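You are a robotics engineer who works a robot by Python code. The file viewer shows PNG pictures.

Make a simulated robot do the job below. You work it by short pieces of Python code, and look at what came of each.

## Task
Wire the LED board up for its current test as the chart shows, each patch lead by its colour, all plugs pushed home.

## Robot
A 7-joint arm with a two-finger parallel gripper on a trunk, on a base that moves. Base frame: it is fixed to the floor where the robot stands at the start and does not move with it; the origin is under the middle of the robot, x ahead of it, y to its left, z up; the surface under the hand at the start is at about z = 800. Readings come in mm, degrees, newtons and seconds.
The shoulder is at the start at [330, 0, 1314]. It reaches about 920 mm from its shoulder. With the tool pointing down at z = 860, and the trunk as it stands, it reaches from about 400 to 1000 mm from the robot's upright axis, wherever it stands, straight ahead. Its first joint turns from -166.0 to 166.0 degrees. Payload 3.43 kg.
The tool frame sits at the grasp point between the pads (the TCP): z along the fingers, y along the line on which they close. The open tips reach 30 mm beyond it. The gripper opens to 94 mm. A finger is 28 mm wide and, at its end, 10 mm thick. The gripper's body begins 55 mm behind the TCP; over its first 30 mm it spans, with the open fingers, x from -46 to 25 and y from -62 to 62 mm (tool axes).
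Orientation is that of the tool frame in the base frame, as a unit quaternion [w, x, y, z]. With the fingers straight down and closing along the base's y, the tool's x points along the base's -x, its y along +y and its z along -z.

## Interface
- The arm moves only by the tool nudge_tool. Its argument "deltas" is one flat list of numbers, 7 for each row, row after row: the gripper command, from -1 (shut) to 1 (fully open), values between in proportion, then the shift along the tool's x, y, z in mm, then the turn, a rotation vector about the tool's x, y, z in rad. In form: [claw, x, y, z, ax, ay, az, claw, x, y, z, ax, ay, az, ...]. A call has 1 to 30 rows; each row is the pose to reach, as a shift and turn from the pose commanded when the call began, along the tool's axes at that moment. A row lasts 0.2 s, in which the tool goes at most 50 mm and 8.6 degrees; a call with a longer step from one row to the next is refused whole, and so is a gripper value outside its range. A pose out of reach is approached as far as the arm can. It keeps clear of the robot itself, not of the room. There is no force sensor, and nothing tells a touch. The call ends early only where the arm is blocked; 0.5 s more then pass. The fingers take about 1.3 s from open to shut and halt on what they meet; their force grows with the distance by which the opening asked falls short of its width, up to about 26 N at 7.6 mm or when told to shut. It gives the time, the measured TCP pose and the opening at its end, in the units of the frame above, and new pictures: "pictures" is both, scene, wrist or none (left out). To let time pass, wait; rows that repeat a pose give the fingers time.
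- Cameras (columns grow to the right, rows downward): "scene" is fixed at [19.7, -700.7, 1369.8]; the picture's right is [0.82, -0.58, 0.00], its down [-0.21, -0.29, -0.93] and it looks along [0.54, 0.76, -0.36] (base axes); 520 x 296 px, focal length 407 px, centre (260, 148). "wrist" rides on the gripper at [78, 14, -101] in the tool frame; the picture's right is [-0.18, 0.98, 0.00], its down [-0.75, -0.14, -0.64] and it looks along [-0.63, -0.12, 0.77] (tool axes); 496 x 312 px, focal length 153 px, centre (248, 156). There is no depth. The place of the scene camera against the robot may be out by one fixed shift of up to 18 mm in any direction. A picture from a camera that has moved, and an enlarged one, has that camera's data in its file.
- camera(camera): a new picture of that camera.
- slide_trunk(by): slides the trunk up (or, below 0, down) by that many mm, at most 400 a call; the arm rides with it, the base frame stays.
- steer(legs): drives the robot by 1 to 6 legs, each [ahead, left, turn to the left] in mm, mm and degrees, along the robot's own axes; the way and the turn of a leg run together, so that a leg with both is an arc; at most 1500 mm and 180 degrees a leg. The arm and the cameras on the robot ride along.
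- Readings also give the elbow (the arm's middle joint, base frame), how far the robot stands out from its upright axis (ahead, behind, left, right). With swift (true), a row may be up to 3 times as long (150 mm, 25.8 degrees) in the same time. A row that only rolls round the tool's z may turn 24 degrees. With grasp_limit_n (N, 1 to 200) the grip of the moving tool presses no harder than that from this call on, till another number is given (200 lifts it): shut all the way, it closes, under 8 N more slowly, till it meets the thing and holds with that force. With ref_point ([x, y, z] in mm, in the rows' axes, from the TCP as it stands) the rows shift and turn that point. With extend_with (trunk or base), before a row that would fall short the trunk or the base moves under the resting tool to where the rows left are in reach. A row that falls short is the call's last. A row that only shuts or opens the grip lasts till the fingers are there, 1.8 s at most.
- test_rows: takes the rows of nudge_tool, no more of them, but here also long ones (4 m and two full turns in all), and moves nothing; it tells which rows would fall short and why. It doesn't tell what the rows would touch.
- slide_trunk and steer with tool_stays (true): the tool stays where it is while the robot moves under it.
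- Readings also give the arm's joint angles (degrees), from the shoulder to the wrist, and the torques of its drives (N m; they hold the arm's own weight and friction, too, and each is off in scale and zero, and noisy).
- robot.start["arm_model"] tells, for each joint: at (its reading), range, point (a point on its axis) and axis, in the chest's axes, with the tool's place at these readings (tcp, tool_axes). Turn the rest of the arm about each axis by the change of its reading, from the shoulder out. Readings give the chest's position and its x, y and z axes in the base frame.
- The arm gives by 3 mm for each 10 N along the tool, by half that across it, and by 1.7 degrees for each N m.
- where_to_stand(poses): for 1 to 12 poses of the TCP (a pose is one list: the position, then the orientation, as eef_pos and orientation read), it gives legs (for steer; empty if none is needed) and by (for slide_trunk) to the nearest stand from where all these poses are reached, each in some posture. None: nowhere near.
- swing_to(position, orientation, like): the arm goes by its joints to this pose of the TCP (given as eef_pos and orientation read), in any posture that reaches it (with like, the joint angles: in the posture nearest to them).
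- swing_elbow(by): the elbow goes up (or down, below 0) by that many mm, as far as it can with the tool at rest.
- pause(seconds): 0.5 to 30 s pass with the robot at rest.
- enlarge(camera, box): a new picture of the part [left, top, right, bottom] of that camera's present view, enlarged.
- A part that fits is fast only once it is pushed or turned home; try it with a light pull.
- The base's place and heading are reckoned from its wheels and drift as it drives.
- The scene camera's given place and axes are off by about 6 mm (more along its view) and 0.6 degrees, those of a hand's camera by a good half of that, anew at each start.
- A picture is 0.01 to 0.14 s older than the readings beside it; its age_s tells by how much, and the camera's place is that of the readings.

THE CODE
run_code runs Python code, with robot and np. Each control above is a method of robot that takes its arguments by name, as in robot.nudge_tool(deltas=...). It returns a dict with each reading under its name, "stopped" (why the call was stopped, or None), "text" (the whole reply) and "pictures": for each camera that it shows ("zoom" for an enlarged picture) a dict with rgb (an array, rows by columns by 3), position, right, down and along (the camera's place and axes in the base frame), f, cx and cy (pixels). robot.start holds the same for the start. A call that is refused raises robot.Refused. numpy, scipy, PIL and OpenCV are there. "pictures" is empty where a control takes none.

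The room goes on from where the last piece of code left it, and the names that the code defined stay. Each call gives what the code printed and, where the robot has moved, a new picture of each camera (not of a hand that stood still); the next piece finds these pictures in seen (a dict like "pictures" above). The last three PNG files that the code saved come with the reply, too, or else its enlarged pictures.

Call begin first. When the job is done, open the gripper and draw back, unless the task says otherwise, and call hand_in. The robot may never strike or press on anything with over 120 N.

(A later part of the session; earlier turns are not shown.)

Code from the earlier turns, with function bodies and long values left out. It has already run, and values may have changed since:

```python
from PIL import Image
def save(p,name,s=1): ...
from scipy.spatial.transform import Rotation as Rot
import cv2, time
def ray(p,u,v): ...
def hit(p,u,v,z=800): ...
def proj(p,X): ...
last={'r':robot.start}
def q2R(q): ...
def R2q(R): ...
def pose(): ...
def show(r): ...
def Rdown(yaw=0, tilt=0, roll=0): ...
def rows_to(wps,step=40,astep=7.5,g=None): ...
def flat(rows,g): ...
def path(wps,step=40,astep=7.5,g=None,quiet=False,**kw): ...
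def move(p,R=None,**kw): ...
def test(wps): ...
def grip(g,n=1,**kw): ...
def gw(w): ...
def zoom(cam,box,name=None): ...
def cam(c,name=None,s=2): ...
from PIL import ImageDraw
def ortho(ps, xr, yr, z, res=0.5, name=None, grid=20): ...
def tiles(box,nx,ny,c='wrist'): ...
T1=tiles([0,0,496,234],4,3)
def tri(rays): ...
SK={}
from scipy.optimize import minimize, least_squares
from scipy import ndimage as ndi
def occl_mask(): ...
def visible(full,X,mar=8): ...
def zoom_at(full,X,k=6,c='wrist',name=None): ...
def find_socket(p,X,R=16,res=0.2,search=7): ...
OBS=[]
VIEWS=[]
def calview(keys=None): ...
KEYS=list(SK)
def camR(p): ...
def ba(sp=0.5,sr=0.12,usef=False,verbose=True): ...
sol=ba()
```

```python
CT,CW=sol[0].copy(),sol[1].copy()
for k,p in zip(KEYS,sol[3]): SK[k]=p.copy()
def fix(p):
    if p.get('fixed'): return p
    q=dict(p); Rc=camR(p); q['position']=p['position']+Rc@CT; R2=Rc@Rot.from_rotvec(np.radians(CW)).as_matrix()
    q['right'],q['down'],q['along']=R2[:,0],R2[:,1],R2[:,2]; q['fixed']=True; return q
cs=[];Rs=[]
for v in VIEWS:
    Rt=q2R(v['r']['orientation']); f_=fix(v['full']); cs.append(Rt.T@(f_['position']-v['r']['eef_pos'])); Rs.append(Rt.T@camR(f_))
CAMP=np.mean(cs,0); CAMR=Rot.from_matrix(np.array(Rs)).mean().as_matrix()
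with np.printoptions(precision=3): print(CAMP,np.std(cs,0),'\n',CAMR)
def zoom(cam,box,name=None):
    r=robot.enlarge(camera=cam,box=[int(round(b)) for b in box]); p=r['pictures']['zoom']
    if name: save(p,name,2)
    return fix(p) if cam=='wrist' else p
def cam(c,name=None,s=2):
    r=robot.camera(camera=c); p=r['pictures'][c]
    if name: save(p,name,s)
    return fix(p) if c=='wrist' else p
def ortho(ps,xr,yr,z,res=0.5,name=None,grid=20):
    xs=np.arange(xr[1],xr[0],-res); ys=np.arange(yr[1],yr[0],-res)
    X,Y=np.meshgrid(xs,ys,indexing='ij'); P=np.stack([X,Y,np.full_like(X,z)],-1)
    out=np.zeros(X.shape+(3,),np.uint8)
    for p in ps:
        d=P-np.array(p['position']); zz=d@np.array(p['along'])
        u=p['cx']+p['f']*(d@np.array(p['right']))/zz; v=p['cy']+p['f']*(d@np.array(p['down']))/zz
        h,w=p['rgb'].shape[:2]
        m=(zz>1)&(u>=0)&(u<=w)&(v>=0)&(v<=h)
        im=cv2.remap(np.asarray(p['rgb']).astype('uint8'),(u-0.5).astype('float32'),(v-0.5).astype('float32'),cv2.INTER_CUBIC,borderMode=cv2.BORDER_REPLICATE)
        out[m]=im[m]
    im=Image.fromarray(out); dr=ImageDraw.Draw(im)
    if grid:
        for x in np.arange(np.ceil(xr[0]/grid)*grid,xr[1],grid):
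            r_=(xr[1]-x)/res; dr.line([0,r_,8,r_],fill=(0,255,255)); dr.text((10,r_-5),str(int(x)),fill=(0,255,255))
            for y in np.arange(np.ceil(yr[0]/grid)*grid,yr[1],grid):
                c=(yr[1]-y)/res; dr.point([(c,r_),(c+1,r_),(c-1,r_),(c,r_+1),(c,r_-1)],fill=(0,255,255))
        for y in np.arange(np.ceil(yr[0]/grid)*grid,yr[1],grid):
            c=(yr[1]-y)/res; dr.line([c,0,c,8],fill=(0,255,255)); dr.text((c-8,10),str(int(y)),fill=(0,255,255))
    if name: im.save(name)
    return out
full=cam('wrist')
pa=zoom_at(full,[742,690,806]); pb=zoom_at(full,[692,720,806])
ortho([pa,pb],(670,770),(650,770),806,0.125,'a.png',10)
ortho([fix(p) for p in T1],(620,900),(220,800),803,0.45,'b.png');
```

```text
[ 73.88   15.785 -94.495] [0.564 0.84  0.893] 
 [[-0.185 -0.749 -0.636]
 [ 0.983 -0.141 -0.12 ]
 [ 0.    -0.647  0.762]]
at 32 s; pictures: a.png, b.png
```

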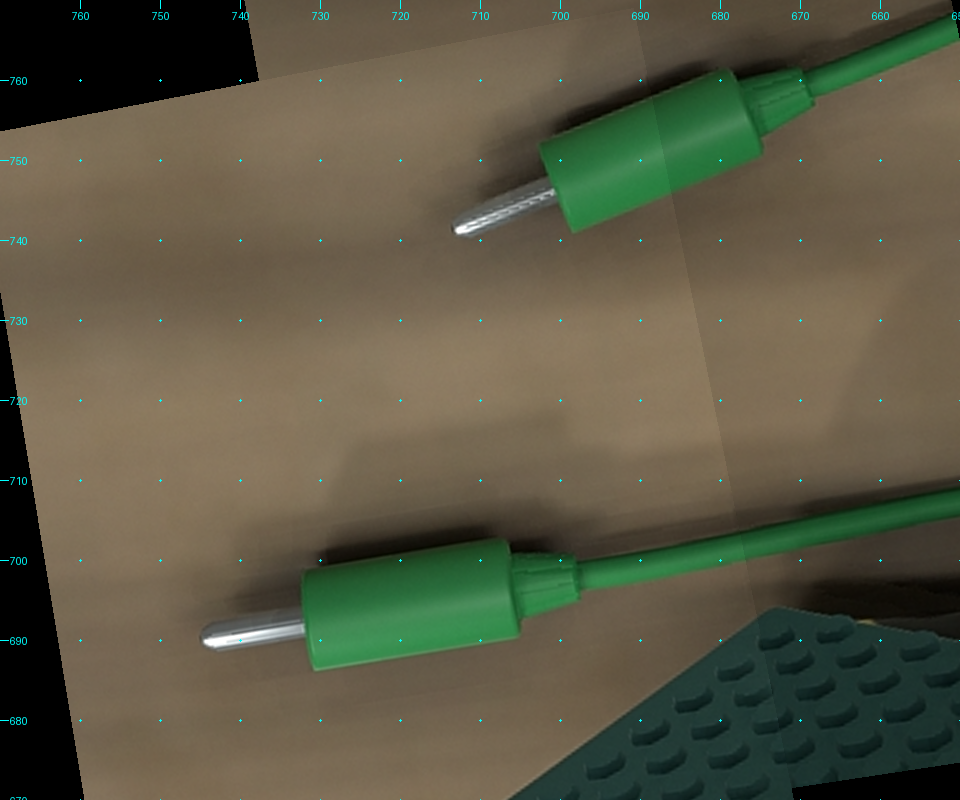

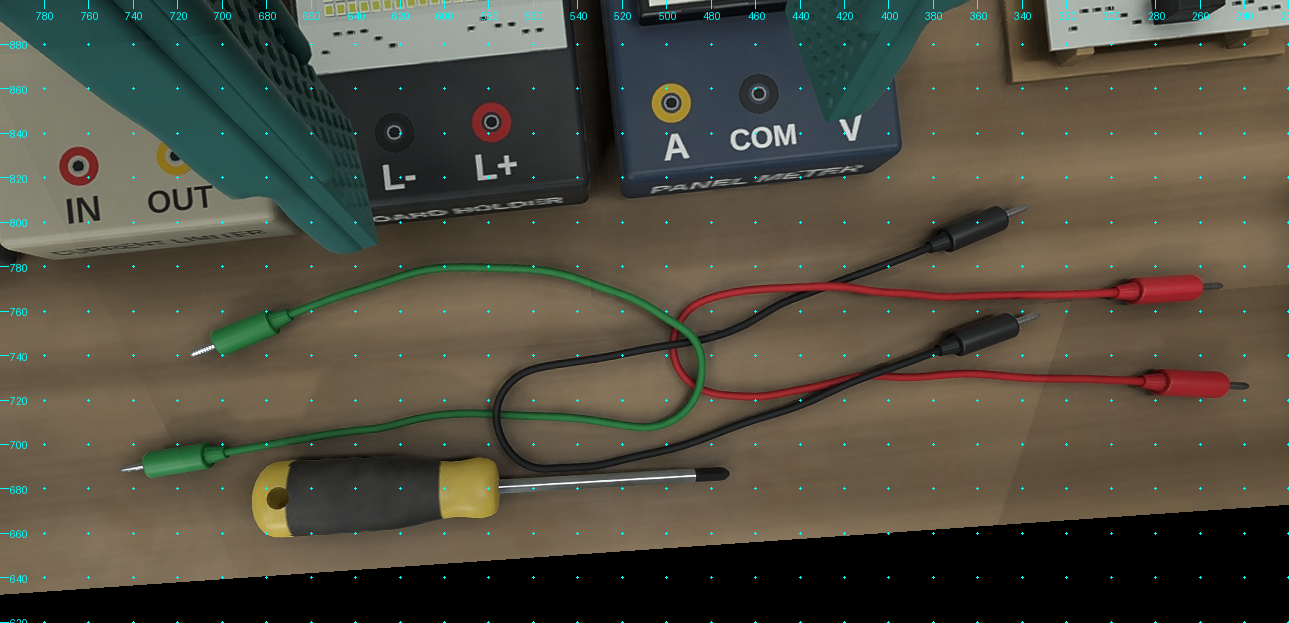

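```python
def plane(ps,O,ex,ey,xr,yr,res=0.2,name=None,grid=5,marks=None):
    # picture right = ex, picture down = ey
    O,ex,ey=[np.array(a,float) for a in (O,ex,ey)]
    a=np.arange(xr[0],xr[1],res); b=np.arange(yr[0],yr[1],res); A,B=np.meshgrid(a,b)
    P=O+A[...,None]*ex+B[...,None]*ey; out=np.zeros(A.shape+(3,),np.uint8)
    for p in ps:
        d=P-np.array(p['position']); zz=d@np.array(p['along'])
        u=p['cx']+p['f']*(d@np.array(p['right']))/zz; v=p['cy']+p['f']*(d@np.array(p['down']))/zz
        h,w=p['rgb'].shape[:2]; m=(zz>1)&(u>=0)&(u<=w)&(v>=0)&(v<=h)
        im=cv2.remap(np.asarray(p['rgb']).astype('uint8'),(u-0.5).astype('float32'),(v-0.5).astype('float32'),cv2.INTER_CUBIC,borderMode=cv2.BORDER_REPLICATE)
        out[m]=im[m]
    im=Image.fromarray(out); dr=ImageDraw.Draw(im)
    if grid:
        for x in np.arange(np.ceil(xr[0]/grid)*grid,xr[1],grid):
            c=(x-xr[0])/res; dr.text((c-6,2),'%g'%x,fill=(0,255,255))
            for y in np.arange(np.ceil(yr[0]/grid)*grid,yr[1],grid):
                r_=(y-yr[0])/res; dr.point([(c,r_),(c+1,r_),(c-1,r_),(c,r_+1),(c,r_-1)],fill=(0,255,255))
        for y in np.arange(np.ceil(yr[0]/grid)*grid,yr[1],grid):
            dr.text((2,(y-yr[0])/res-5),'%g'%y,fill=(0,255,255))
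    if name: im.save(name)
    return np.array(im)
r=robot.camera(camera='wrist'); print(r['text']); print(last['r']['eef_pos'],last['r']['orientation'])
full=fix(r['pictures']['wrist'])
Rt=camR(full)@CAMR.T; pt=full['position']-Rt@np.array([74.2,14.9,-94.8])
print(pt)
pa=zoom_at(full,pt+Rt@[0,-47,15],4); pb=zoom_at(full,pt+Rt@[0,47,15],4)
i1=plane([pa],pt+Rt@[0,-47.1,0],Rt[:,0],Rt[:,2],(-25,25),(-20,40),0.1)
i2=plane([pb],pt+Rt@[0,47.1,0],Rt[:,0],Rt[:,2],(-25,25),(-20,40),0.1)
Image.fromarray(np.hstack([i1,i2])).save('a.png')
sc=cam('scene'); zoom_at(sc,pt,6,'scene','b.png');
```

```text
taken
[781.5, 699.6, 939.5] [-0.244, 0.549, 0.781, 0.17]
[781.1 700.  939.1]
at 32 s; pictures: a.png, b.png
```

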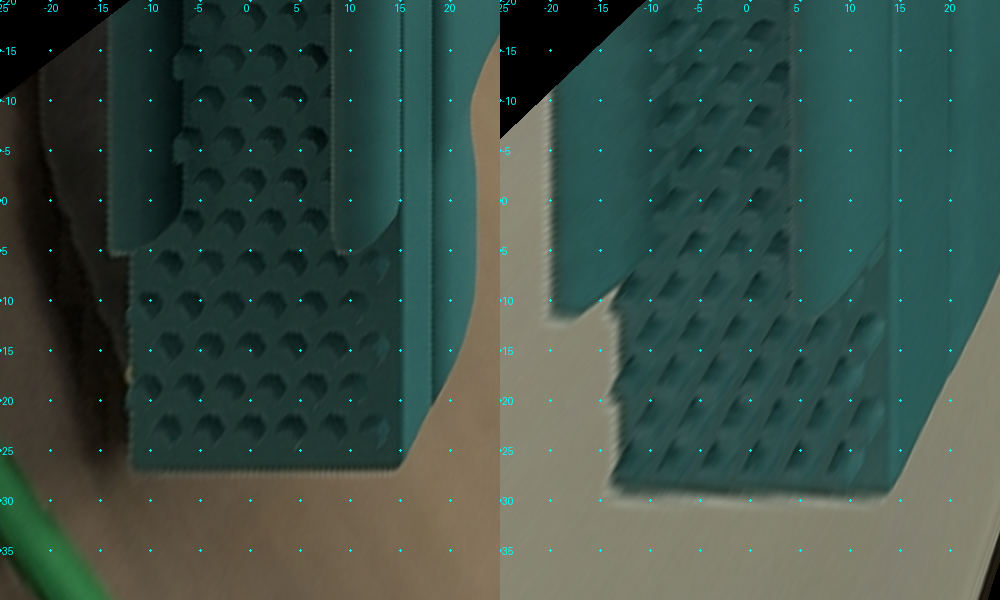

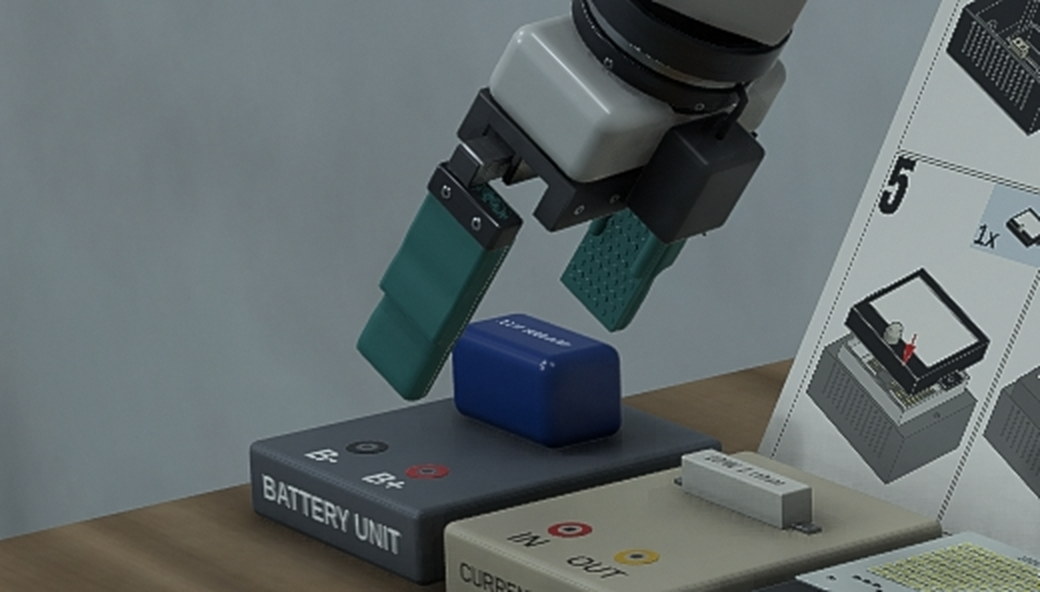

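```python
CAMP=np.array([74.2,15.5,-94.6]); ZP=806.3
def toolpose(p):
    Rt=camR(p)@CAMR.T; return p['position']-Rt@CAMP,Rt
def projN(p,P):
    d=np.asarray(P,float)-p['position']; z=d@p['along']
    return np.stack([p['cx']+p['f']*(d@p['right'])/z,p['cy']+p['f']*(d@p['down'])/z],-1)
def circ(C,d,r,n=40):
    a=np.cross(d,[0.3,0.2,0.93]); a/=np.linalg.norm(a); b=np.cross(d,a); t=np.linspace(0,2*np.pi,n,endpoint=False)
    return C+r*(np.outer(np.cos(t),a)+np.outer(np.sin(t),b))
BL,BR,PL=26.0,6.0,14.0
def hull(p,parts):
    pts=projN(p,np.vstack([circ(*a) for a in parts])).astype('float32'); return cv2.convexHull(pts)[:,0,:].astype(float)
def outlines(p,F,d):
    return [hull(p,[(F,d,BR),(F-BL*d,d,BR)]),hull(p,[(F,d,2.0),(F+(PL-1.8)*d,d,2.0),(F+PL*d,d,0.9)]),hull(p,[(F-BL*d,d,4.0),(F-(BL+8)*d,d,2.6)])]
def resample(h,n):
    h2=np.vstack([h,h[:1]]); s=np.r_[0,np.cumsum(np.linalg.norm(np.diff(h2,axis=0),axis=1))]
    t=np.linspace(0,s[-1],n,endpoint=False); f=lambda t:np.stack([np.interp(t%s[-1],s,h2[:,i]) for i in range(2)],1)
    P=f(t); T=f(t+1)-f(t-1); N=np.stack([T[:,1],-T[:,0]],1); N/=np.linalg.norm(N,axis=1)[:,None]+1e-9
    N*=np.sign(((P-h.mean(0))*N).sum(1))[:,None]; return P,N
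def colmap(p,col):
    im=np.asarray(p['rgb']).astype(float)+4; R_,G_,B_=im[...,0],im[...,1],im[...,2]; s=R_+G_+B_
    if col=='green': m=np.clip(((G_-np.maximum(R_,B_))/s-0.02)/0.12,0,1)
    elif col=='red': m=np.clip(((R_-G_)/s-0.15)/0.15,0,1)
    elif col=='yellow': m=np.clip(((np.minimum(R_,G_)-B_)/s-0.14)/0.12,0,1)
    else: m=np.clip((0.07-(np.abs(R_-B_)+np.abs(G_-B_))/s)/0.05+0.5,0,1)*np.clip((330-s)/60,0,1)
    return m
def samp(m,P): return ndi.map_coordinates(m,[P[:,1]-0.5,P[:,0]-0.5],order=1,mode='nearest')
def overlay(p,F,d,name=None,extra=None,s=2):
    im=Image.fromarray(np.asarray(p['rgb']).astype('uint8')); im=im.resize((im.width*s,im.height*s),Image.LANCZOS); dr=ImageDraw.Draw(im)
    if F is not None:
        for h in outlines(p,F,d):
            P,N=resample(h,70)
            for q in P*s: dr.point([tuple(q),(q[0]+1,q[1])],fill=(255,0,255))
    for X in (extra or []):
        for q in np.atleast_2d(projN(p,X))*s: dr.point([tuple(q),(q[0]+1,q[1])],fill=(0,255,255))
    if name: im.save(name)
    return im
def hd(th): return np.array([np.cos(np.radians(th)),np.sin(np.radians(th)),0])
def fit_table(p,F,th,col,name=None,z=None):
    z=ZP if z is None else z
    m0=colmap(p,col); x=np.array([F[0],F[1],th],float)
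    mmpx=np.linalg.norm(np.array([F[0],F[1],z])-p['position'])/p['f']
    for sg in (2.0,0.8,0.3):
        m=ndi.gaussian_filter(m0,sg/mmpx); e=max(1.0,sg/mmpx)
        def cost(x):
            h=outlines(p,np.array([x[0],x[1],z]),hd(x[2]))[0]; P,N=resample(h,160)
            return -(samp(m,P-e*N)-samp(m,P+e*N)).mean()
        o=minimize(cost,x,method='Nelder-Mead',options=dict(xatol=0.02,fatol=1e-5,initial_simplex=x+np.vstack([np.zeros(3),np.diag([sg,sg,3*sg])]))); x=o.x
    F=np.array([x[0],x[1],z])
    if name: overlay(p,F,hd(x[2]),name)
    print('plug F',F,'heading %.1f score %.2f'%(x[2],-o.fun)); return F,x[2]
C1=np.array([-14.,0,30])
def grasp_pose(F,th,al,zc=801.4,clear=2.5):
    yaw=(th-180+180)%360-180
    R=Rdown(yaw,-(90-al)); s0=-(28*np.sin(np.radians(al))+clear)
    c=np.array(F,float)+s0*hd(th); c[2]=zc
    return c-R@C1,R
def settle():
    r=robot.pause(seconds=0.5); last['r']=r; return r
Fg=np.array([746.5,700.3,ZP]); thg=112.4
p,R=grasp_pose(Fg,thg,48)
print(p)
move(p+[0,0,35],R,g=gw(28)); r=settle(); show(r)
full=cam('wrist'); print(toolpose(full)[0])
z=zoom_at(full,Fg,6); Fg,thg=fit_table(z,Fg,thg,'green','a.png')
zoom_at(cam('scene'),Fg+[0,-30,30],4,'scene','b.png');
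```

```text
[759.1 669.8 833.1]
t 33.1 pos [757.4, 670.1, 867.2] q [-0.298, 0.518, 0.776, 0.203] w 27.6 stop None
   J [-52.3, 75.9, 117.1, 72.2, -56.2, -93.6, 35.8] elb [578.8, 674.3, 1213.6] base [0.8, 412.0, 0.3] chest [330.6, 413.7, 1318.8]
t 33.6 pos [757.4, 670.1, 867.3] q [-0.298, 0.518, 0.776, 0.203] w 27.6 stop None
   J [-52.3, 75.9, 117.1, 72.2, -56.2, -93.6, 35.8] elb [578.8, 674.3, 1213.6] base [0.8, 412.0, 0.3] chest [330.6, 413.7, 1318.9]
[759.1 671.  867.2]
plug F [748.  701.  806.3] heading 112.2 score 0.53
at 34 s; pictures: scene, wrist, a.png, b.png
```

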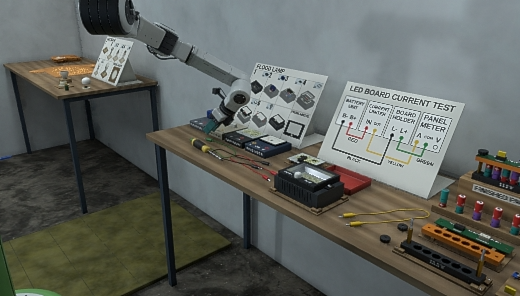

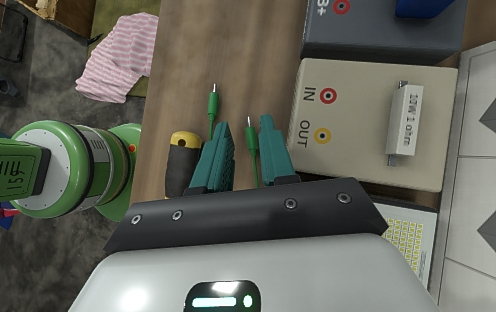

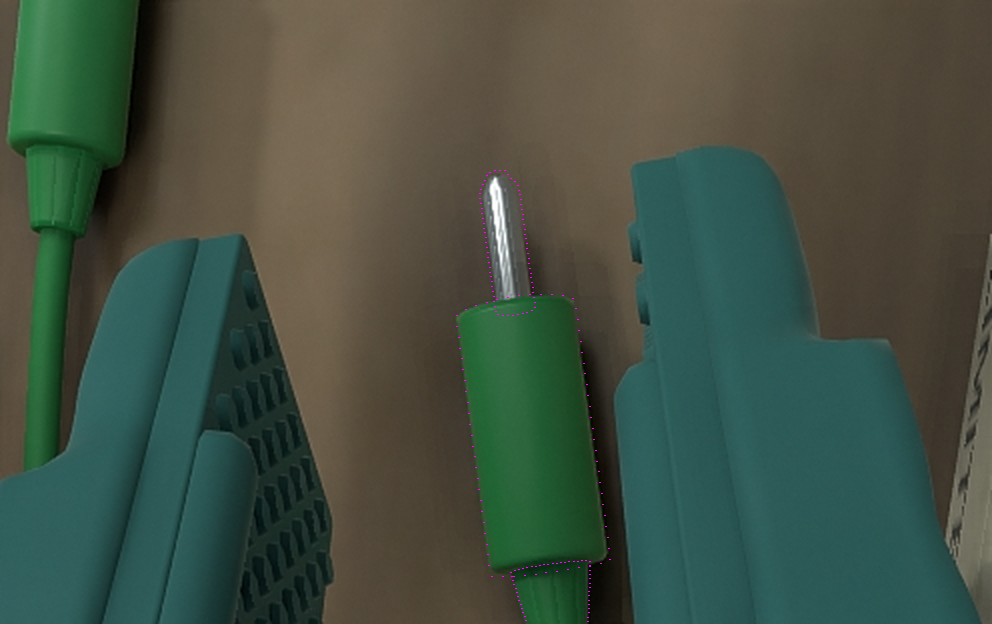

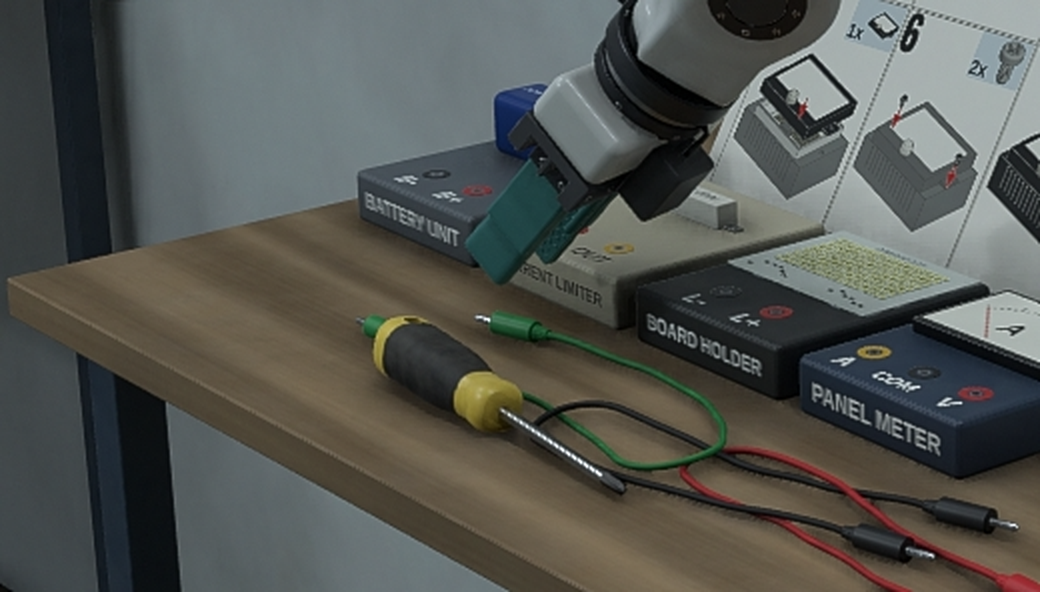

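```python
def pose():
    r=last['r']
    if last.get('for') is r: return last['pose'][0].copy(),last['pose'][1].copy()
    return np.array(r['eef_pos'],float),q2R(r['orientation'])
def look(name=None):
    full=cam('wrist',name); last['pose']=toolpose(full); last['for']=last['r']; return full
full=look()
p,R=grasp_pose(Fg,thg,48,zc=801.2)
print(pose()[0],p)
r=move(p+[0,0,8],R,step=15)
full=look(); print(pose()[0])
z=zoom_at(full,Fg,6); Fg,thg=fit_table(z,Fg,thg,'green')
p,R=grasp_pose(Fg,thg,48,zc=801.2)
r=move(p,R,step=4); print(p)
full=look(); print(pose()[0])
z=zoom_at(full,Fg,6); overlay(z,Fg,hd(thg),'a.png')
zoom_at(cam('scene'),Fg+[0,-30,20],6,'scene','b.png');
```

```text
[759.1 671.  867.2] [760.4 670.4 832.9]
t 34.4 pos [760.4, 672.6, 841.7] q [-0.299, 0.519, 0.775, 0.2] w 27.6 stop None
   J [-50.8, 72.9, 117.1, 67.3, -54.9, -91.4, 37.3] elb [576.2, 663.4, 1194.0] base [0.9, 412.0, 0.3] chest [330.6, 413.7, 1318.9]
[759.4 670.2 840.4]
plug F [746.  699.6 806.3] heading 112.1 score 0.52
t 35.1 pos [760.4, 669.4, 833.7] q [-0.298, 0.523, 0.773, 0.201] w 27.6 stop None
   J [-50.5, 72.2, 117.4, 66.9, -54.3, -90.8, 37.3] elb [576.1, 661.4, 1189.7] base [0.8, 412.0, 0.3] chest [330.6, 413.7, 1318.8]
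[758.4 669.1 832.9]
[760.  669.5 834.6]
at 35 s; pictures: scene, wrist, a.png, b.png
```

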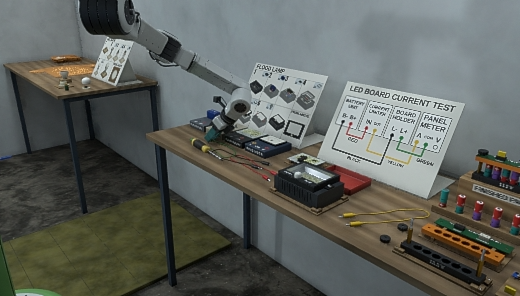

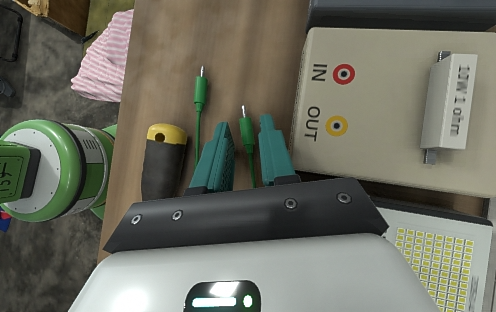

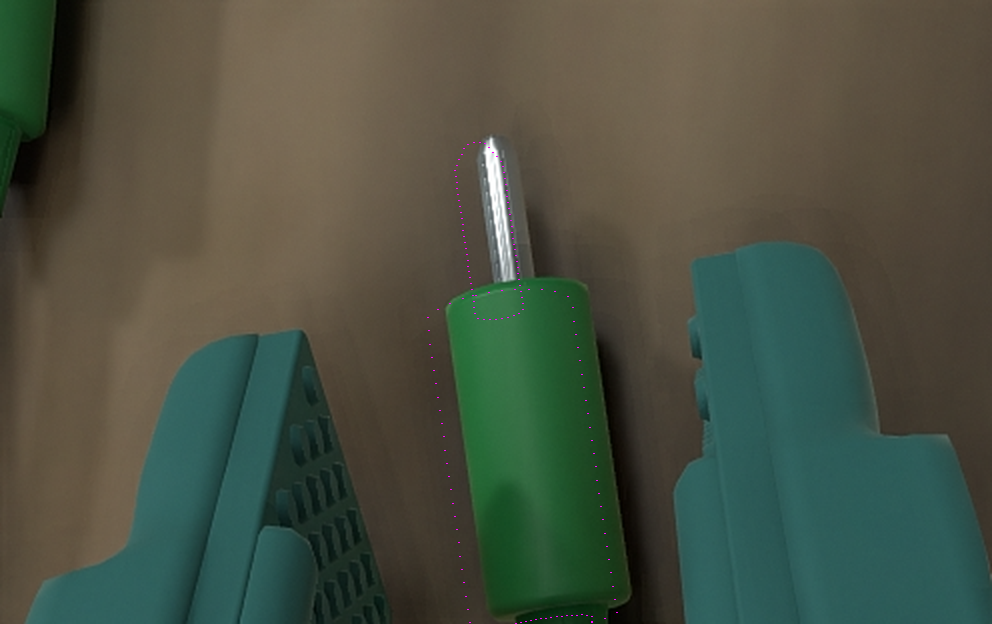

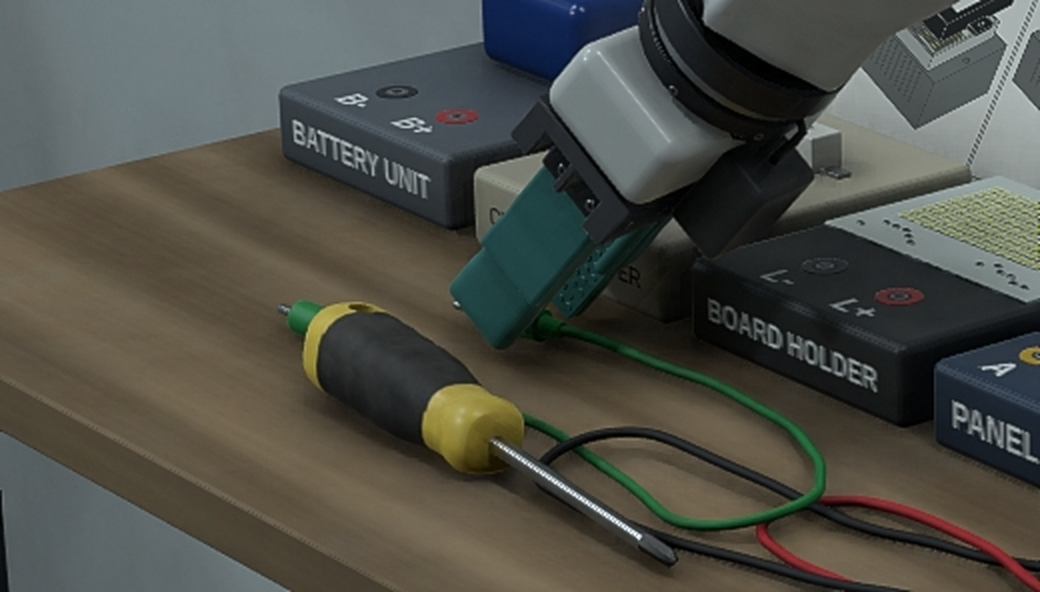

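```python
for k in SK: SK[k][2]=830.25
USED=set()
CORR={'dp':np.zeros(3),'dR':np.eye(3)}
def apply(p,dp,dR):
    q=dict(p); q['position']=p['position']+dp
    for k in ('right','down','along'): q[k]=dR@p[k]
    return q
def find_socket(p,X,R=16,res=0.2,search=4):
    im=ortho([p],(X[0]-R,X[0]+R),(X[1]-R,X[1]+R),X[2],res,grid=0).astype(float)
    im=ndi.gaussian_filter(im,(1,1,0))
    rr=np.arange(1.0,9.3,0.3)/res; th=np.linspace(0,2*np.pi,48,endpoint=False)
    dy=np.outer(rr,np.sin(th)); dx=np.outer(rr,np.cos(th))
    def cost(c):
        s=np.stack([ndi.map_coordinates(im[...,i],[c[0]+dy,c[1]+dx],order=1,mode='nearest') for i in range(3)],-1)
        m=s.mean(1,keepdims=True)
        return ((s-m)**2).mean()/(((s-s.mean((0,1)))**2).mean()+1e-6)
    c0=R/res; g=np.arange(-search,search+.1,1.0)/res
    best=min(((cost((c0+i,c0+j)),i,j) for i in g for j in g))
    o=minimize(cost,[c0+best[1],c0+best[2]],method='Nelder-Mead',options=dict(xatol=0.02,fatol=1e-5,initial_simplex=np.array([[0,0],[2,0],[0,2]])+[c0+best[1],c0+best[2]]))
    return np.array([X[0]+R-o.x[0]*res,X[1]+R-o.x[1]*res,X[2]]),o.fun,im
def vis2(full,X,mar=6):
    u,v=proj(full,X)
    return (np.array(X)-full['position'])@full['along']>20 and mar<u<496-mar and mar<v<235
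def localize(name=None,cmax=0.12,search=4,verbose=True):
    full=cam('wrist',name); obs=[]
    for k in SK:
        if k in USED or not vis2(full,SK[k]): continue
        p=zoom_at(full,SK[k]); Y,c,_=find_socket(p,SK[k],search=search)
        if c<cmax: d=Y-p['position']; obs.append((k,d/np.linalg.norm(d),c))
    tp,Rt=toolpose(full); e=np.array(last['r']['eef_pos'])-tp
    def res(x):
        dR=Rot.from_rotvec(np.radians(x[3:])).as_matrix(); c=full['position']+x[:3]
        return np.concatenate([np.cross(SK[k]-c,dR@d)/0.05 for k,d,_ in obs]+[(x[:3]-e/2)/0.7,x[3:]/0.12])
    s=least_squares(res,np.zeros(6),loss='soft_l1',f_scale=2); x=s.x
    CORR['dp']=x[:3]; CORR['dR']=Rot.from_rotvec(np.radians(x[3:])).as_matrix()
    full=apply(full,CORR['dp'],CORR['dR']); full['loc']=(CORR['dp'].copy(),CORR['dR'].copy())
    last['pose']=toolpose(full); last['for']=last['r']
    if verbose:
        with np.printoptions(precision=2): print('loc',[(k,round(c,2)) for k,_,c in obs],x,'cost %.1f'%s.cost,'TCP',last['pose'][0])
    return full
def zat(full,X,k=6):
    p=zoom_at(full,X,k)
    return apply(p,*full['loc']) if 'loc' in full else p
full=localize()
z=zat(full,Fg-6*hd(thg),5); Fg,thg=fit_table(z,Fg,thg,'green','a.png')
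p,R=grasp_pose(Fg,thg,48,zc=801.2); p0,R0=pose(); print(p-p0, np.degrees(Rot.from_matrix(R0.T@R).as_rotvec()),'corner',p0+R0@C1)
```

```text
loc [('IN', np.float64(0.01)), ('OUT', np.float64(0.01))] [ 0.03 -0.03 -0.32 -0.01  0.01  0.05] cost 0.2 TCP [760.02 669.47 834.24]
plug F [747.2 700.8 806.3] heading 112.2 score 0.52
[-0.4  0.8 -1.4] [ 0.1 -0.1 -0.2] corner [756.3 678.5 802.6]
at 35 s; pictures: a.png
```

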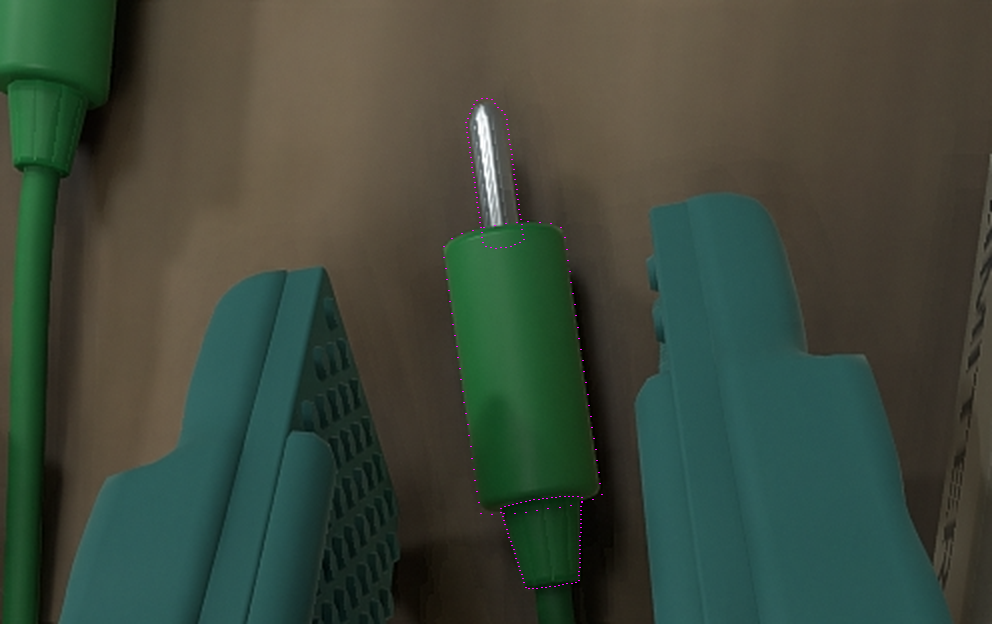

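```python
r=move(p,R,quiet=True); full=localize()
z=zat(full,Fg-6*hd(thg),5); Fg,thg=fit_table(z,Fg,thg,'green')
p0,R0=pose(); print('corner',p0+R0@C1)
r=grip(-1,2); full=localize(); p0,R0=pose()
z=zat(full,Fg-6*hd(thg),5); overlay(z,Fg,hd(thg),'a.png')
HF=R0.T@(Fg-p0); HD=R0.T@hd(thg); print(HF,HD*100)
```

```text
loc [('IN', np.float64(0.01)), ('OUT', np.float64(0.01))] [ 1.45 -0.32  0.09  0.01 -0.06 -0.  ] cost 1.0 TCP [759.04 670.67 832.4 ]
plug F [747.3 700.8 806.3] heading 112.2 score 0.52
corner [755.6 679.5 800.7]
width 10.7 None
loc [('IN', np.float64(0.01)), ('OUT', np.float64(0.01))] [ 1.51 -0.33  0.04  0.01 -0.06 -0.  ] cost 1.0 TCP [759.38 670.63 831.85]
[ 7.3 -0.  40.7] [74.7 -0.4 66.5]
at 37 s; pictures: scene, wrist, a.png
```

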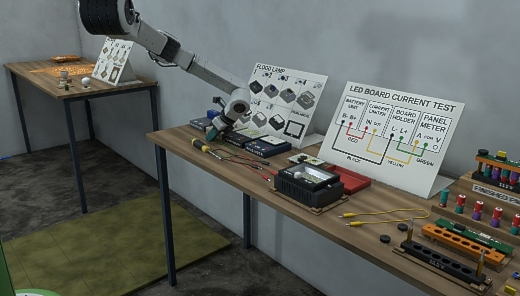

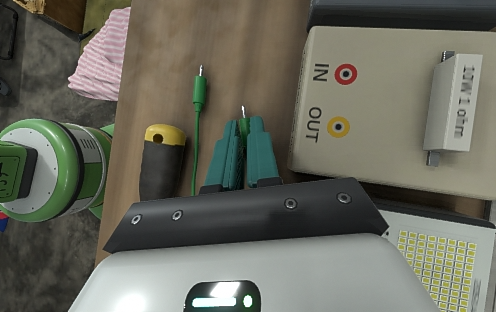

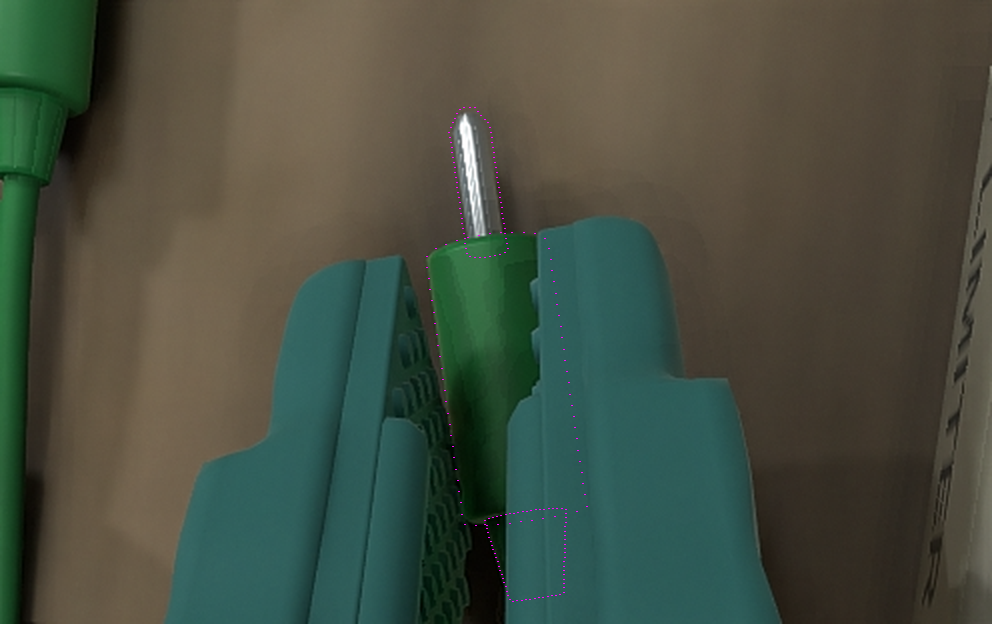

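```python
def inhand(name=None,k=6,extra=None):
    full=cam('wrist'); tp,Rt=toolpose(full); F=tp+Rt@HF; d=Rt@HD
    z=zoom_at(full,F,k); overlay(z,F,d,name); return z
def tip_pose(T,R): return (np.array(T,float)-R@(HF+PL*HD),R)
def tip_path(wps,n=6,**kw):
    p0,R0=pose(); T0=p0+R0@(HF+PL*HD); out=[]
    for T,R in wps:
        T=np.array(T,float); R=R0 if R is None else R; rv=Rot.from_matrix(R0.T@R).as_rotvec()
        m=max(1,int(np.ceil(np.degrees(np.linalg.norm(rv))/14)))
        for i in range(1,m+1): out.append(tip_pose(T0+(T-T0)*i/m,R0@Rot.from_rotvec(rv*i/m).as_matrix()))
        T0,R0=T,R
    return path(out,**kw)
HD[1]=0; HD/=np.linalg.norm(HD); al=np.degrees(np.arctan2(HD[0],HD[2])); print(al)
p0,R0=pose()
r=move(p0+[0,-10,50],None,step=12)
inhand('a.png')
r=tip_path([([790,610,900],Rdown(-60,0)),([810,530,900],Rdown(-30,al))],step=20,astep=7)
inhand('b.png')
zoom_at(cam('scene'),[780,540,860],4,'scene','c.png');
```

```text
48.35535663383734
t 38.5 pos [759.1, 660.4, 882.6] q [-0.294, 0.522, 0.775, 0.2] w 10.7 stop None
   J [-52.5, 77.7, 116.6, 75.5, -57.9, -94.9, 34.9] elb [576.1, 678.8, 1222.0] base [0.8, 412.0, 0.3] chest [329.7, 412.8, 1316.4]
t 42.5 pos [789.1, 543.6, 946.5] q [0.396, 0.233, 0.881, -0.108] w 10.7 stop None
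   J [-97.2, 47.8, 97.0, 102.3, -70.5, -49.6, 31.3] elb [334.9, 687.4, 1066.1] base [0.9, 412.0, 0.3] chest [331.7, 413.9, 1318.0]
at 43 s; pictures: scene, wrist, a.png, b.png, c.png
```

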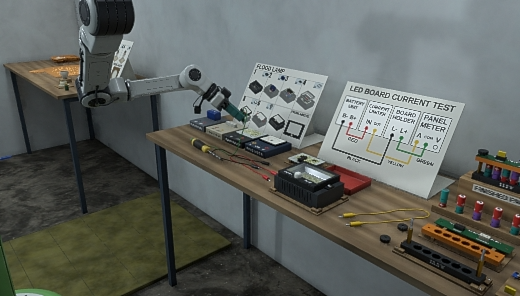

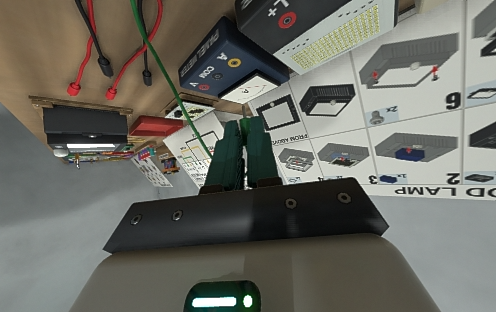

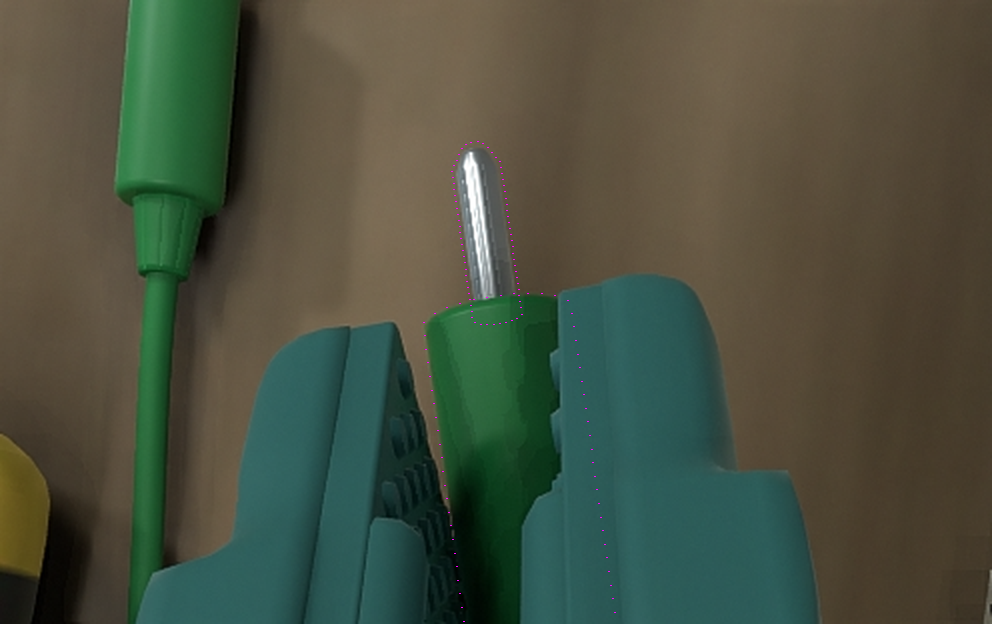

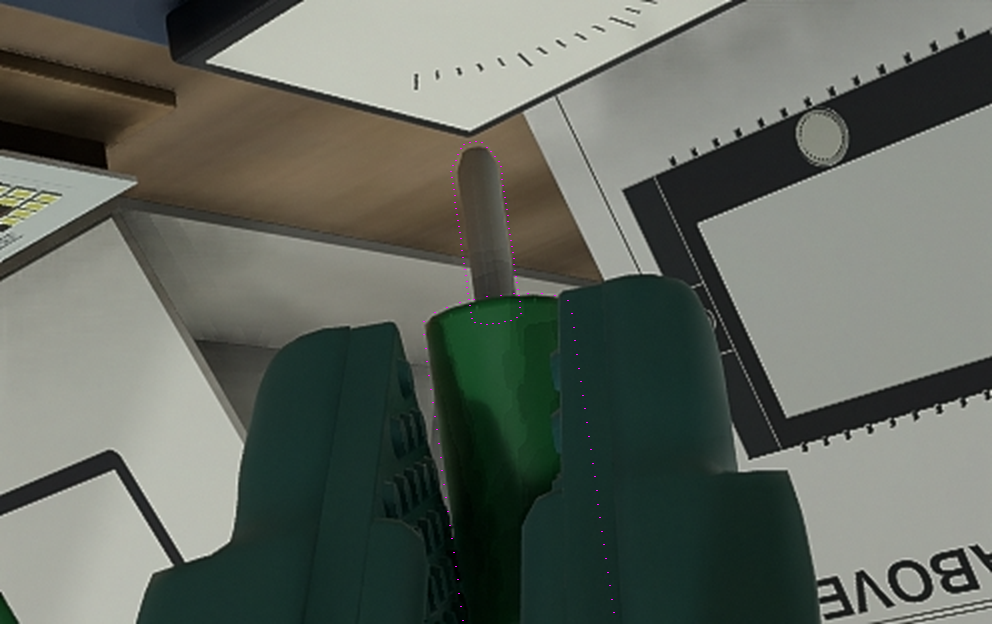

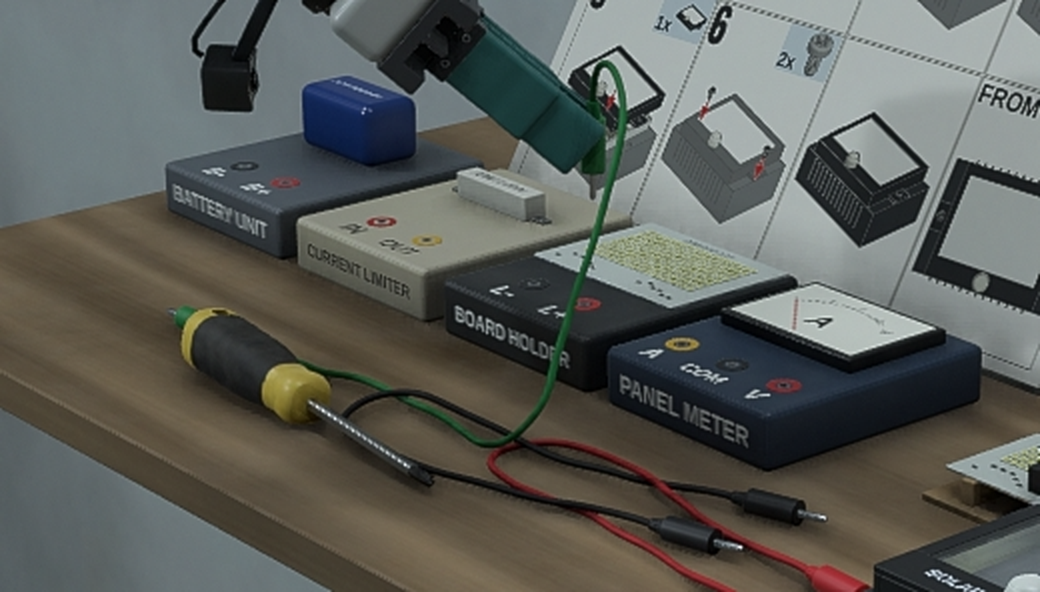

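```python
def tip_now():
    p0,R0=pose(); return p0+R0@(HF+PL*HD),R0@HD
def check_ins(k,name='a.png',sname='b.png',loc=True):
    full=localize(search=6,cmax=0.2) if loc else look()
    T,d=tip_now(); print('tip-socket',np.round(T-SK[k],2).tolist(),'dir',np.round(d,3).tolist())
    z=zat(full,(T+SK[k])/2+[0,0,5],6)
    overlay(z,T-PL*d,d,name,extra=[circ(SK[k],np.array([0,0,1.]),8),circ(SK[k],np.array([0,0,1.]),2.3,16)])
    if sname:
        s=cam('scene'); z2=zoom_at(s,SK[k]+[0,0,20],10,'scene'); 
        overlay(z2,None,None,sname)
    return full,z
k='COM'; Ri=Rdown(-10,al)
r=tip_path([(SK[k]+[0,0,50],Ri),(SK[k]+[0,0,15],Ri)],step=15)
check_ins(k);
```

```text
t 48.7 pos [821.2, 469.9, 891.9] q [0.407, 0.083, 0.909, -0.033] w 10.7 stop None
   J [-93.3, 31.9, 97.1, 107.2, -30.3, -52.6, -2.0] elb [356.1, 608.5, 1000.3] base [0.9, 412.0, 0.3] chest [330.7, 414.0, 1317.6]
loc [('A', np.float64(0.05)), ('COM', np.float64(0.12)), ('L+', np.float64(0.04)), ('V', np.float64(0.06))] [ 0.12  0.55  1.19  0.14 -0.03  0.18] cost 9.5 TCP [821.56 470.94 891.87]
tip-socket [-0.57, 0.29, 15.09] dir [0.0, 0.01, -1.0]
at 49 s; pictures: scene, wrist, a.png, b.png
```

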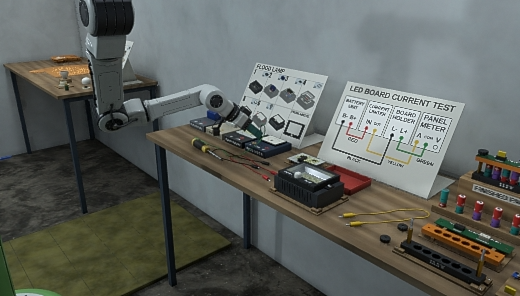

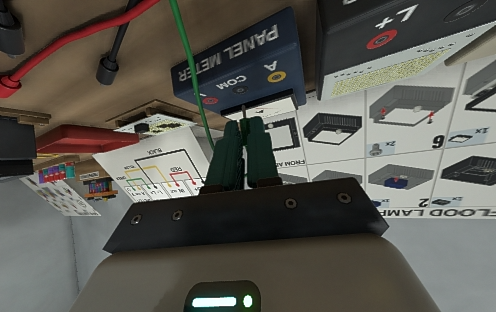

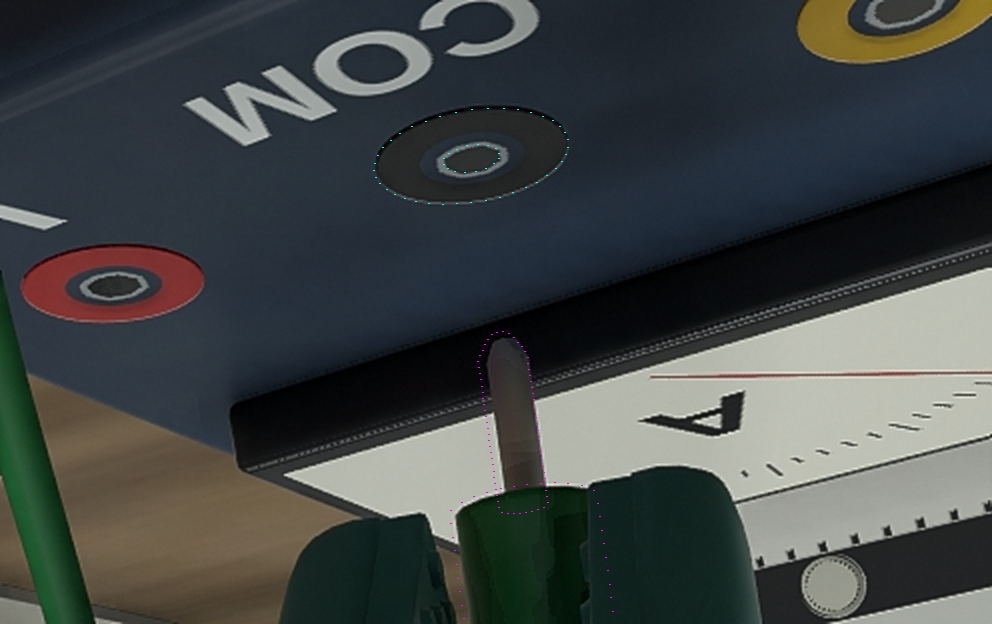

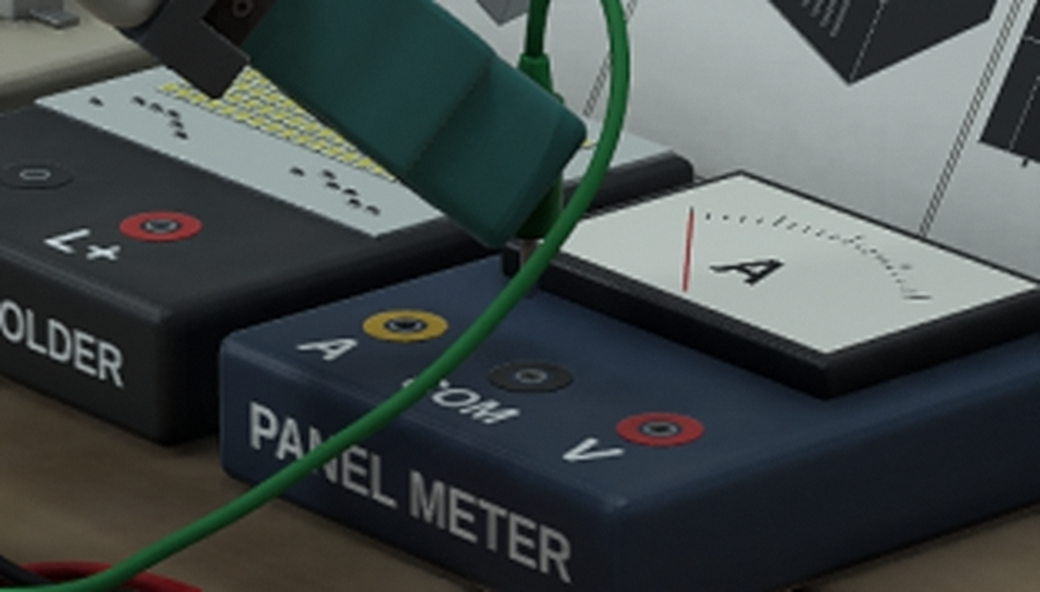

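```python
HF[1]+=0.25
r=tip_path([(SK[k]+[0,0,2.5],Ri)],step=5)
check_ins(k);
```

```text
t 54.3 pos [823.0, 469.9, 879.2] q [0.408, 0.08, 0.909, -0.038] w 10.7 stop None
   J [-93.5, 31.7, 98.0, 104.9, -30.9, -50.1, -1.3] elb [355.5, 609.5, 1000.8] base [0.8, 412.0, 0.3] chest [330.7, 414.0, 1317.6]
loc [('A', np.float64(0.08)), ('COM', np.float64(0.2)), ('L+', np.float64(0.06)), ('L-', np.float64(0.19)), ('V', np.float64(0.08))] [ 0.37  1.04 -0.48  0.17  0.03  0.01] cost 4.4 TCP [823.   471.57 878.84]
tip-socket [0.92, 0.48, 2.12] dir [0.001, -0.003, -1.0]
at 55 s; pictures: scene, wrist, a.png, b.png
```

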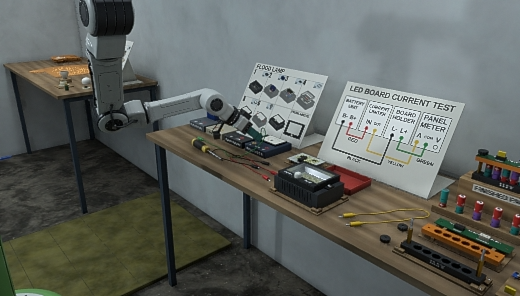

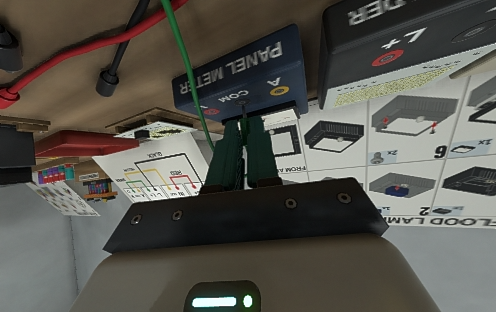

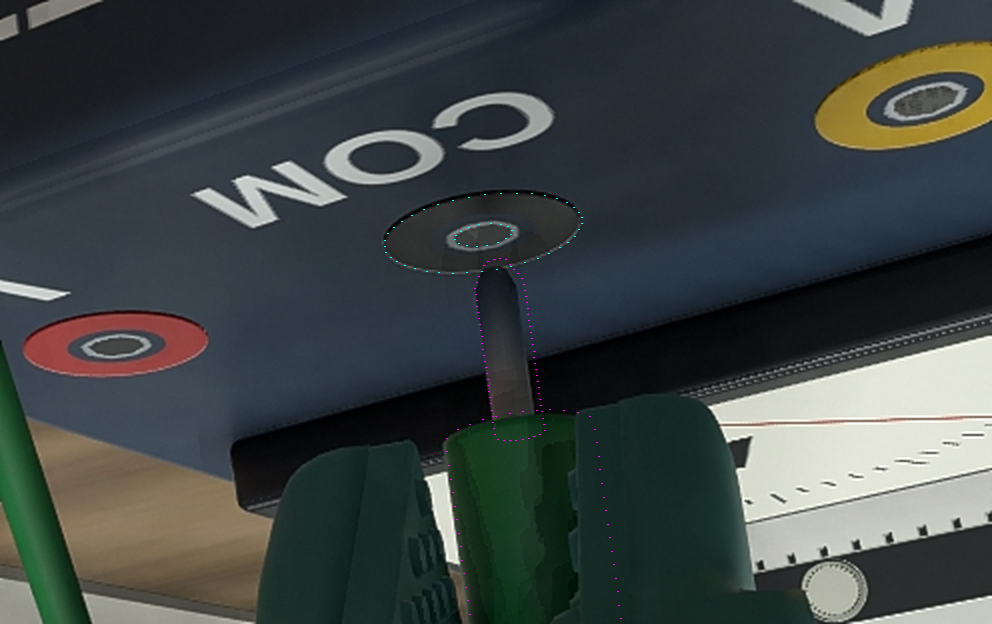

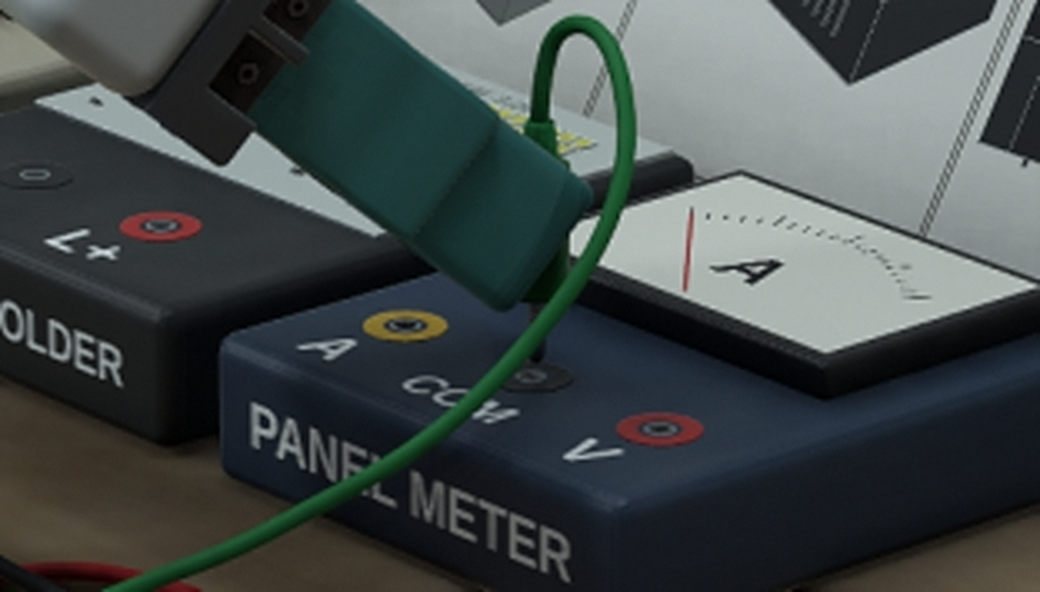

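```python
def rel(dv,step=4,**kw):
    p0,R0=pose(); return move(p0+np.array(dv,float),None,step=step,quiet=True,**kw)
def scene_check(k,name='b.png',h=30):
    s=cam('scene'); z2=zoom_at(s,SK[k]+[0,0,8],6,'scene')
    u,v=proj(z2,SK[k]+[0,0,8]); im=np.asarray(z2['rgb']).astype(float)
    u0,v0=int(u)-50,int(v)-35
    c=im[max(v0,0):v0+70,max(u0,0):u0+100]; c=255*(c/255)**0.6
    Image.fromarray(c.astype('uint8')).resize((1000,700),Image.BICUBIC).save(name)
    print('scene mm per px (10x):',round(np.linalg.norm(SK[k]-z2['position'])/z2['f']/10,4))
HF[1]-=0.15
rel([-1.5,-0.3,-0.5])
check_ins(k,sname=None); scene_check(k)
```

```text
loc [('A', np.float64(0.07)), ('L+', np.float64(0.05)), ('L-', np.float64(0.13)), ('V', np.float64(0.09))] [ 0.43  0.91 -0.22  0.09 -0.01 -0.04] cost 1.4 TCP [820.93 471.   878.36]
tip-socket [-1.07, -0.19, 1.69] dir [0.003, -0.003, -1.0]
scene mm per px (10x): 0.0623
at 59 s; pictures: scene, wrist, a.png, b.png
```

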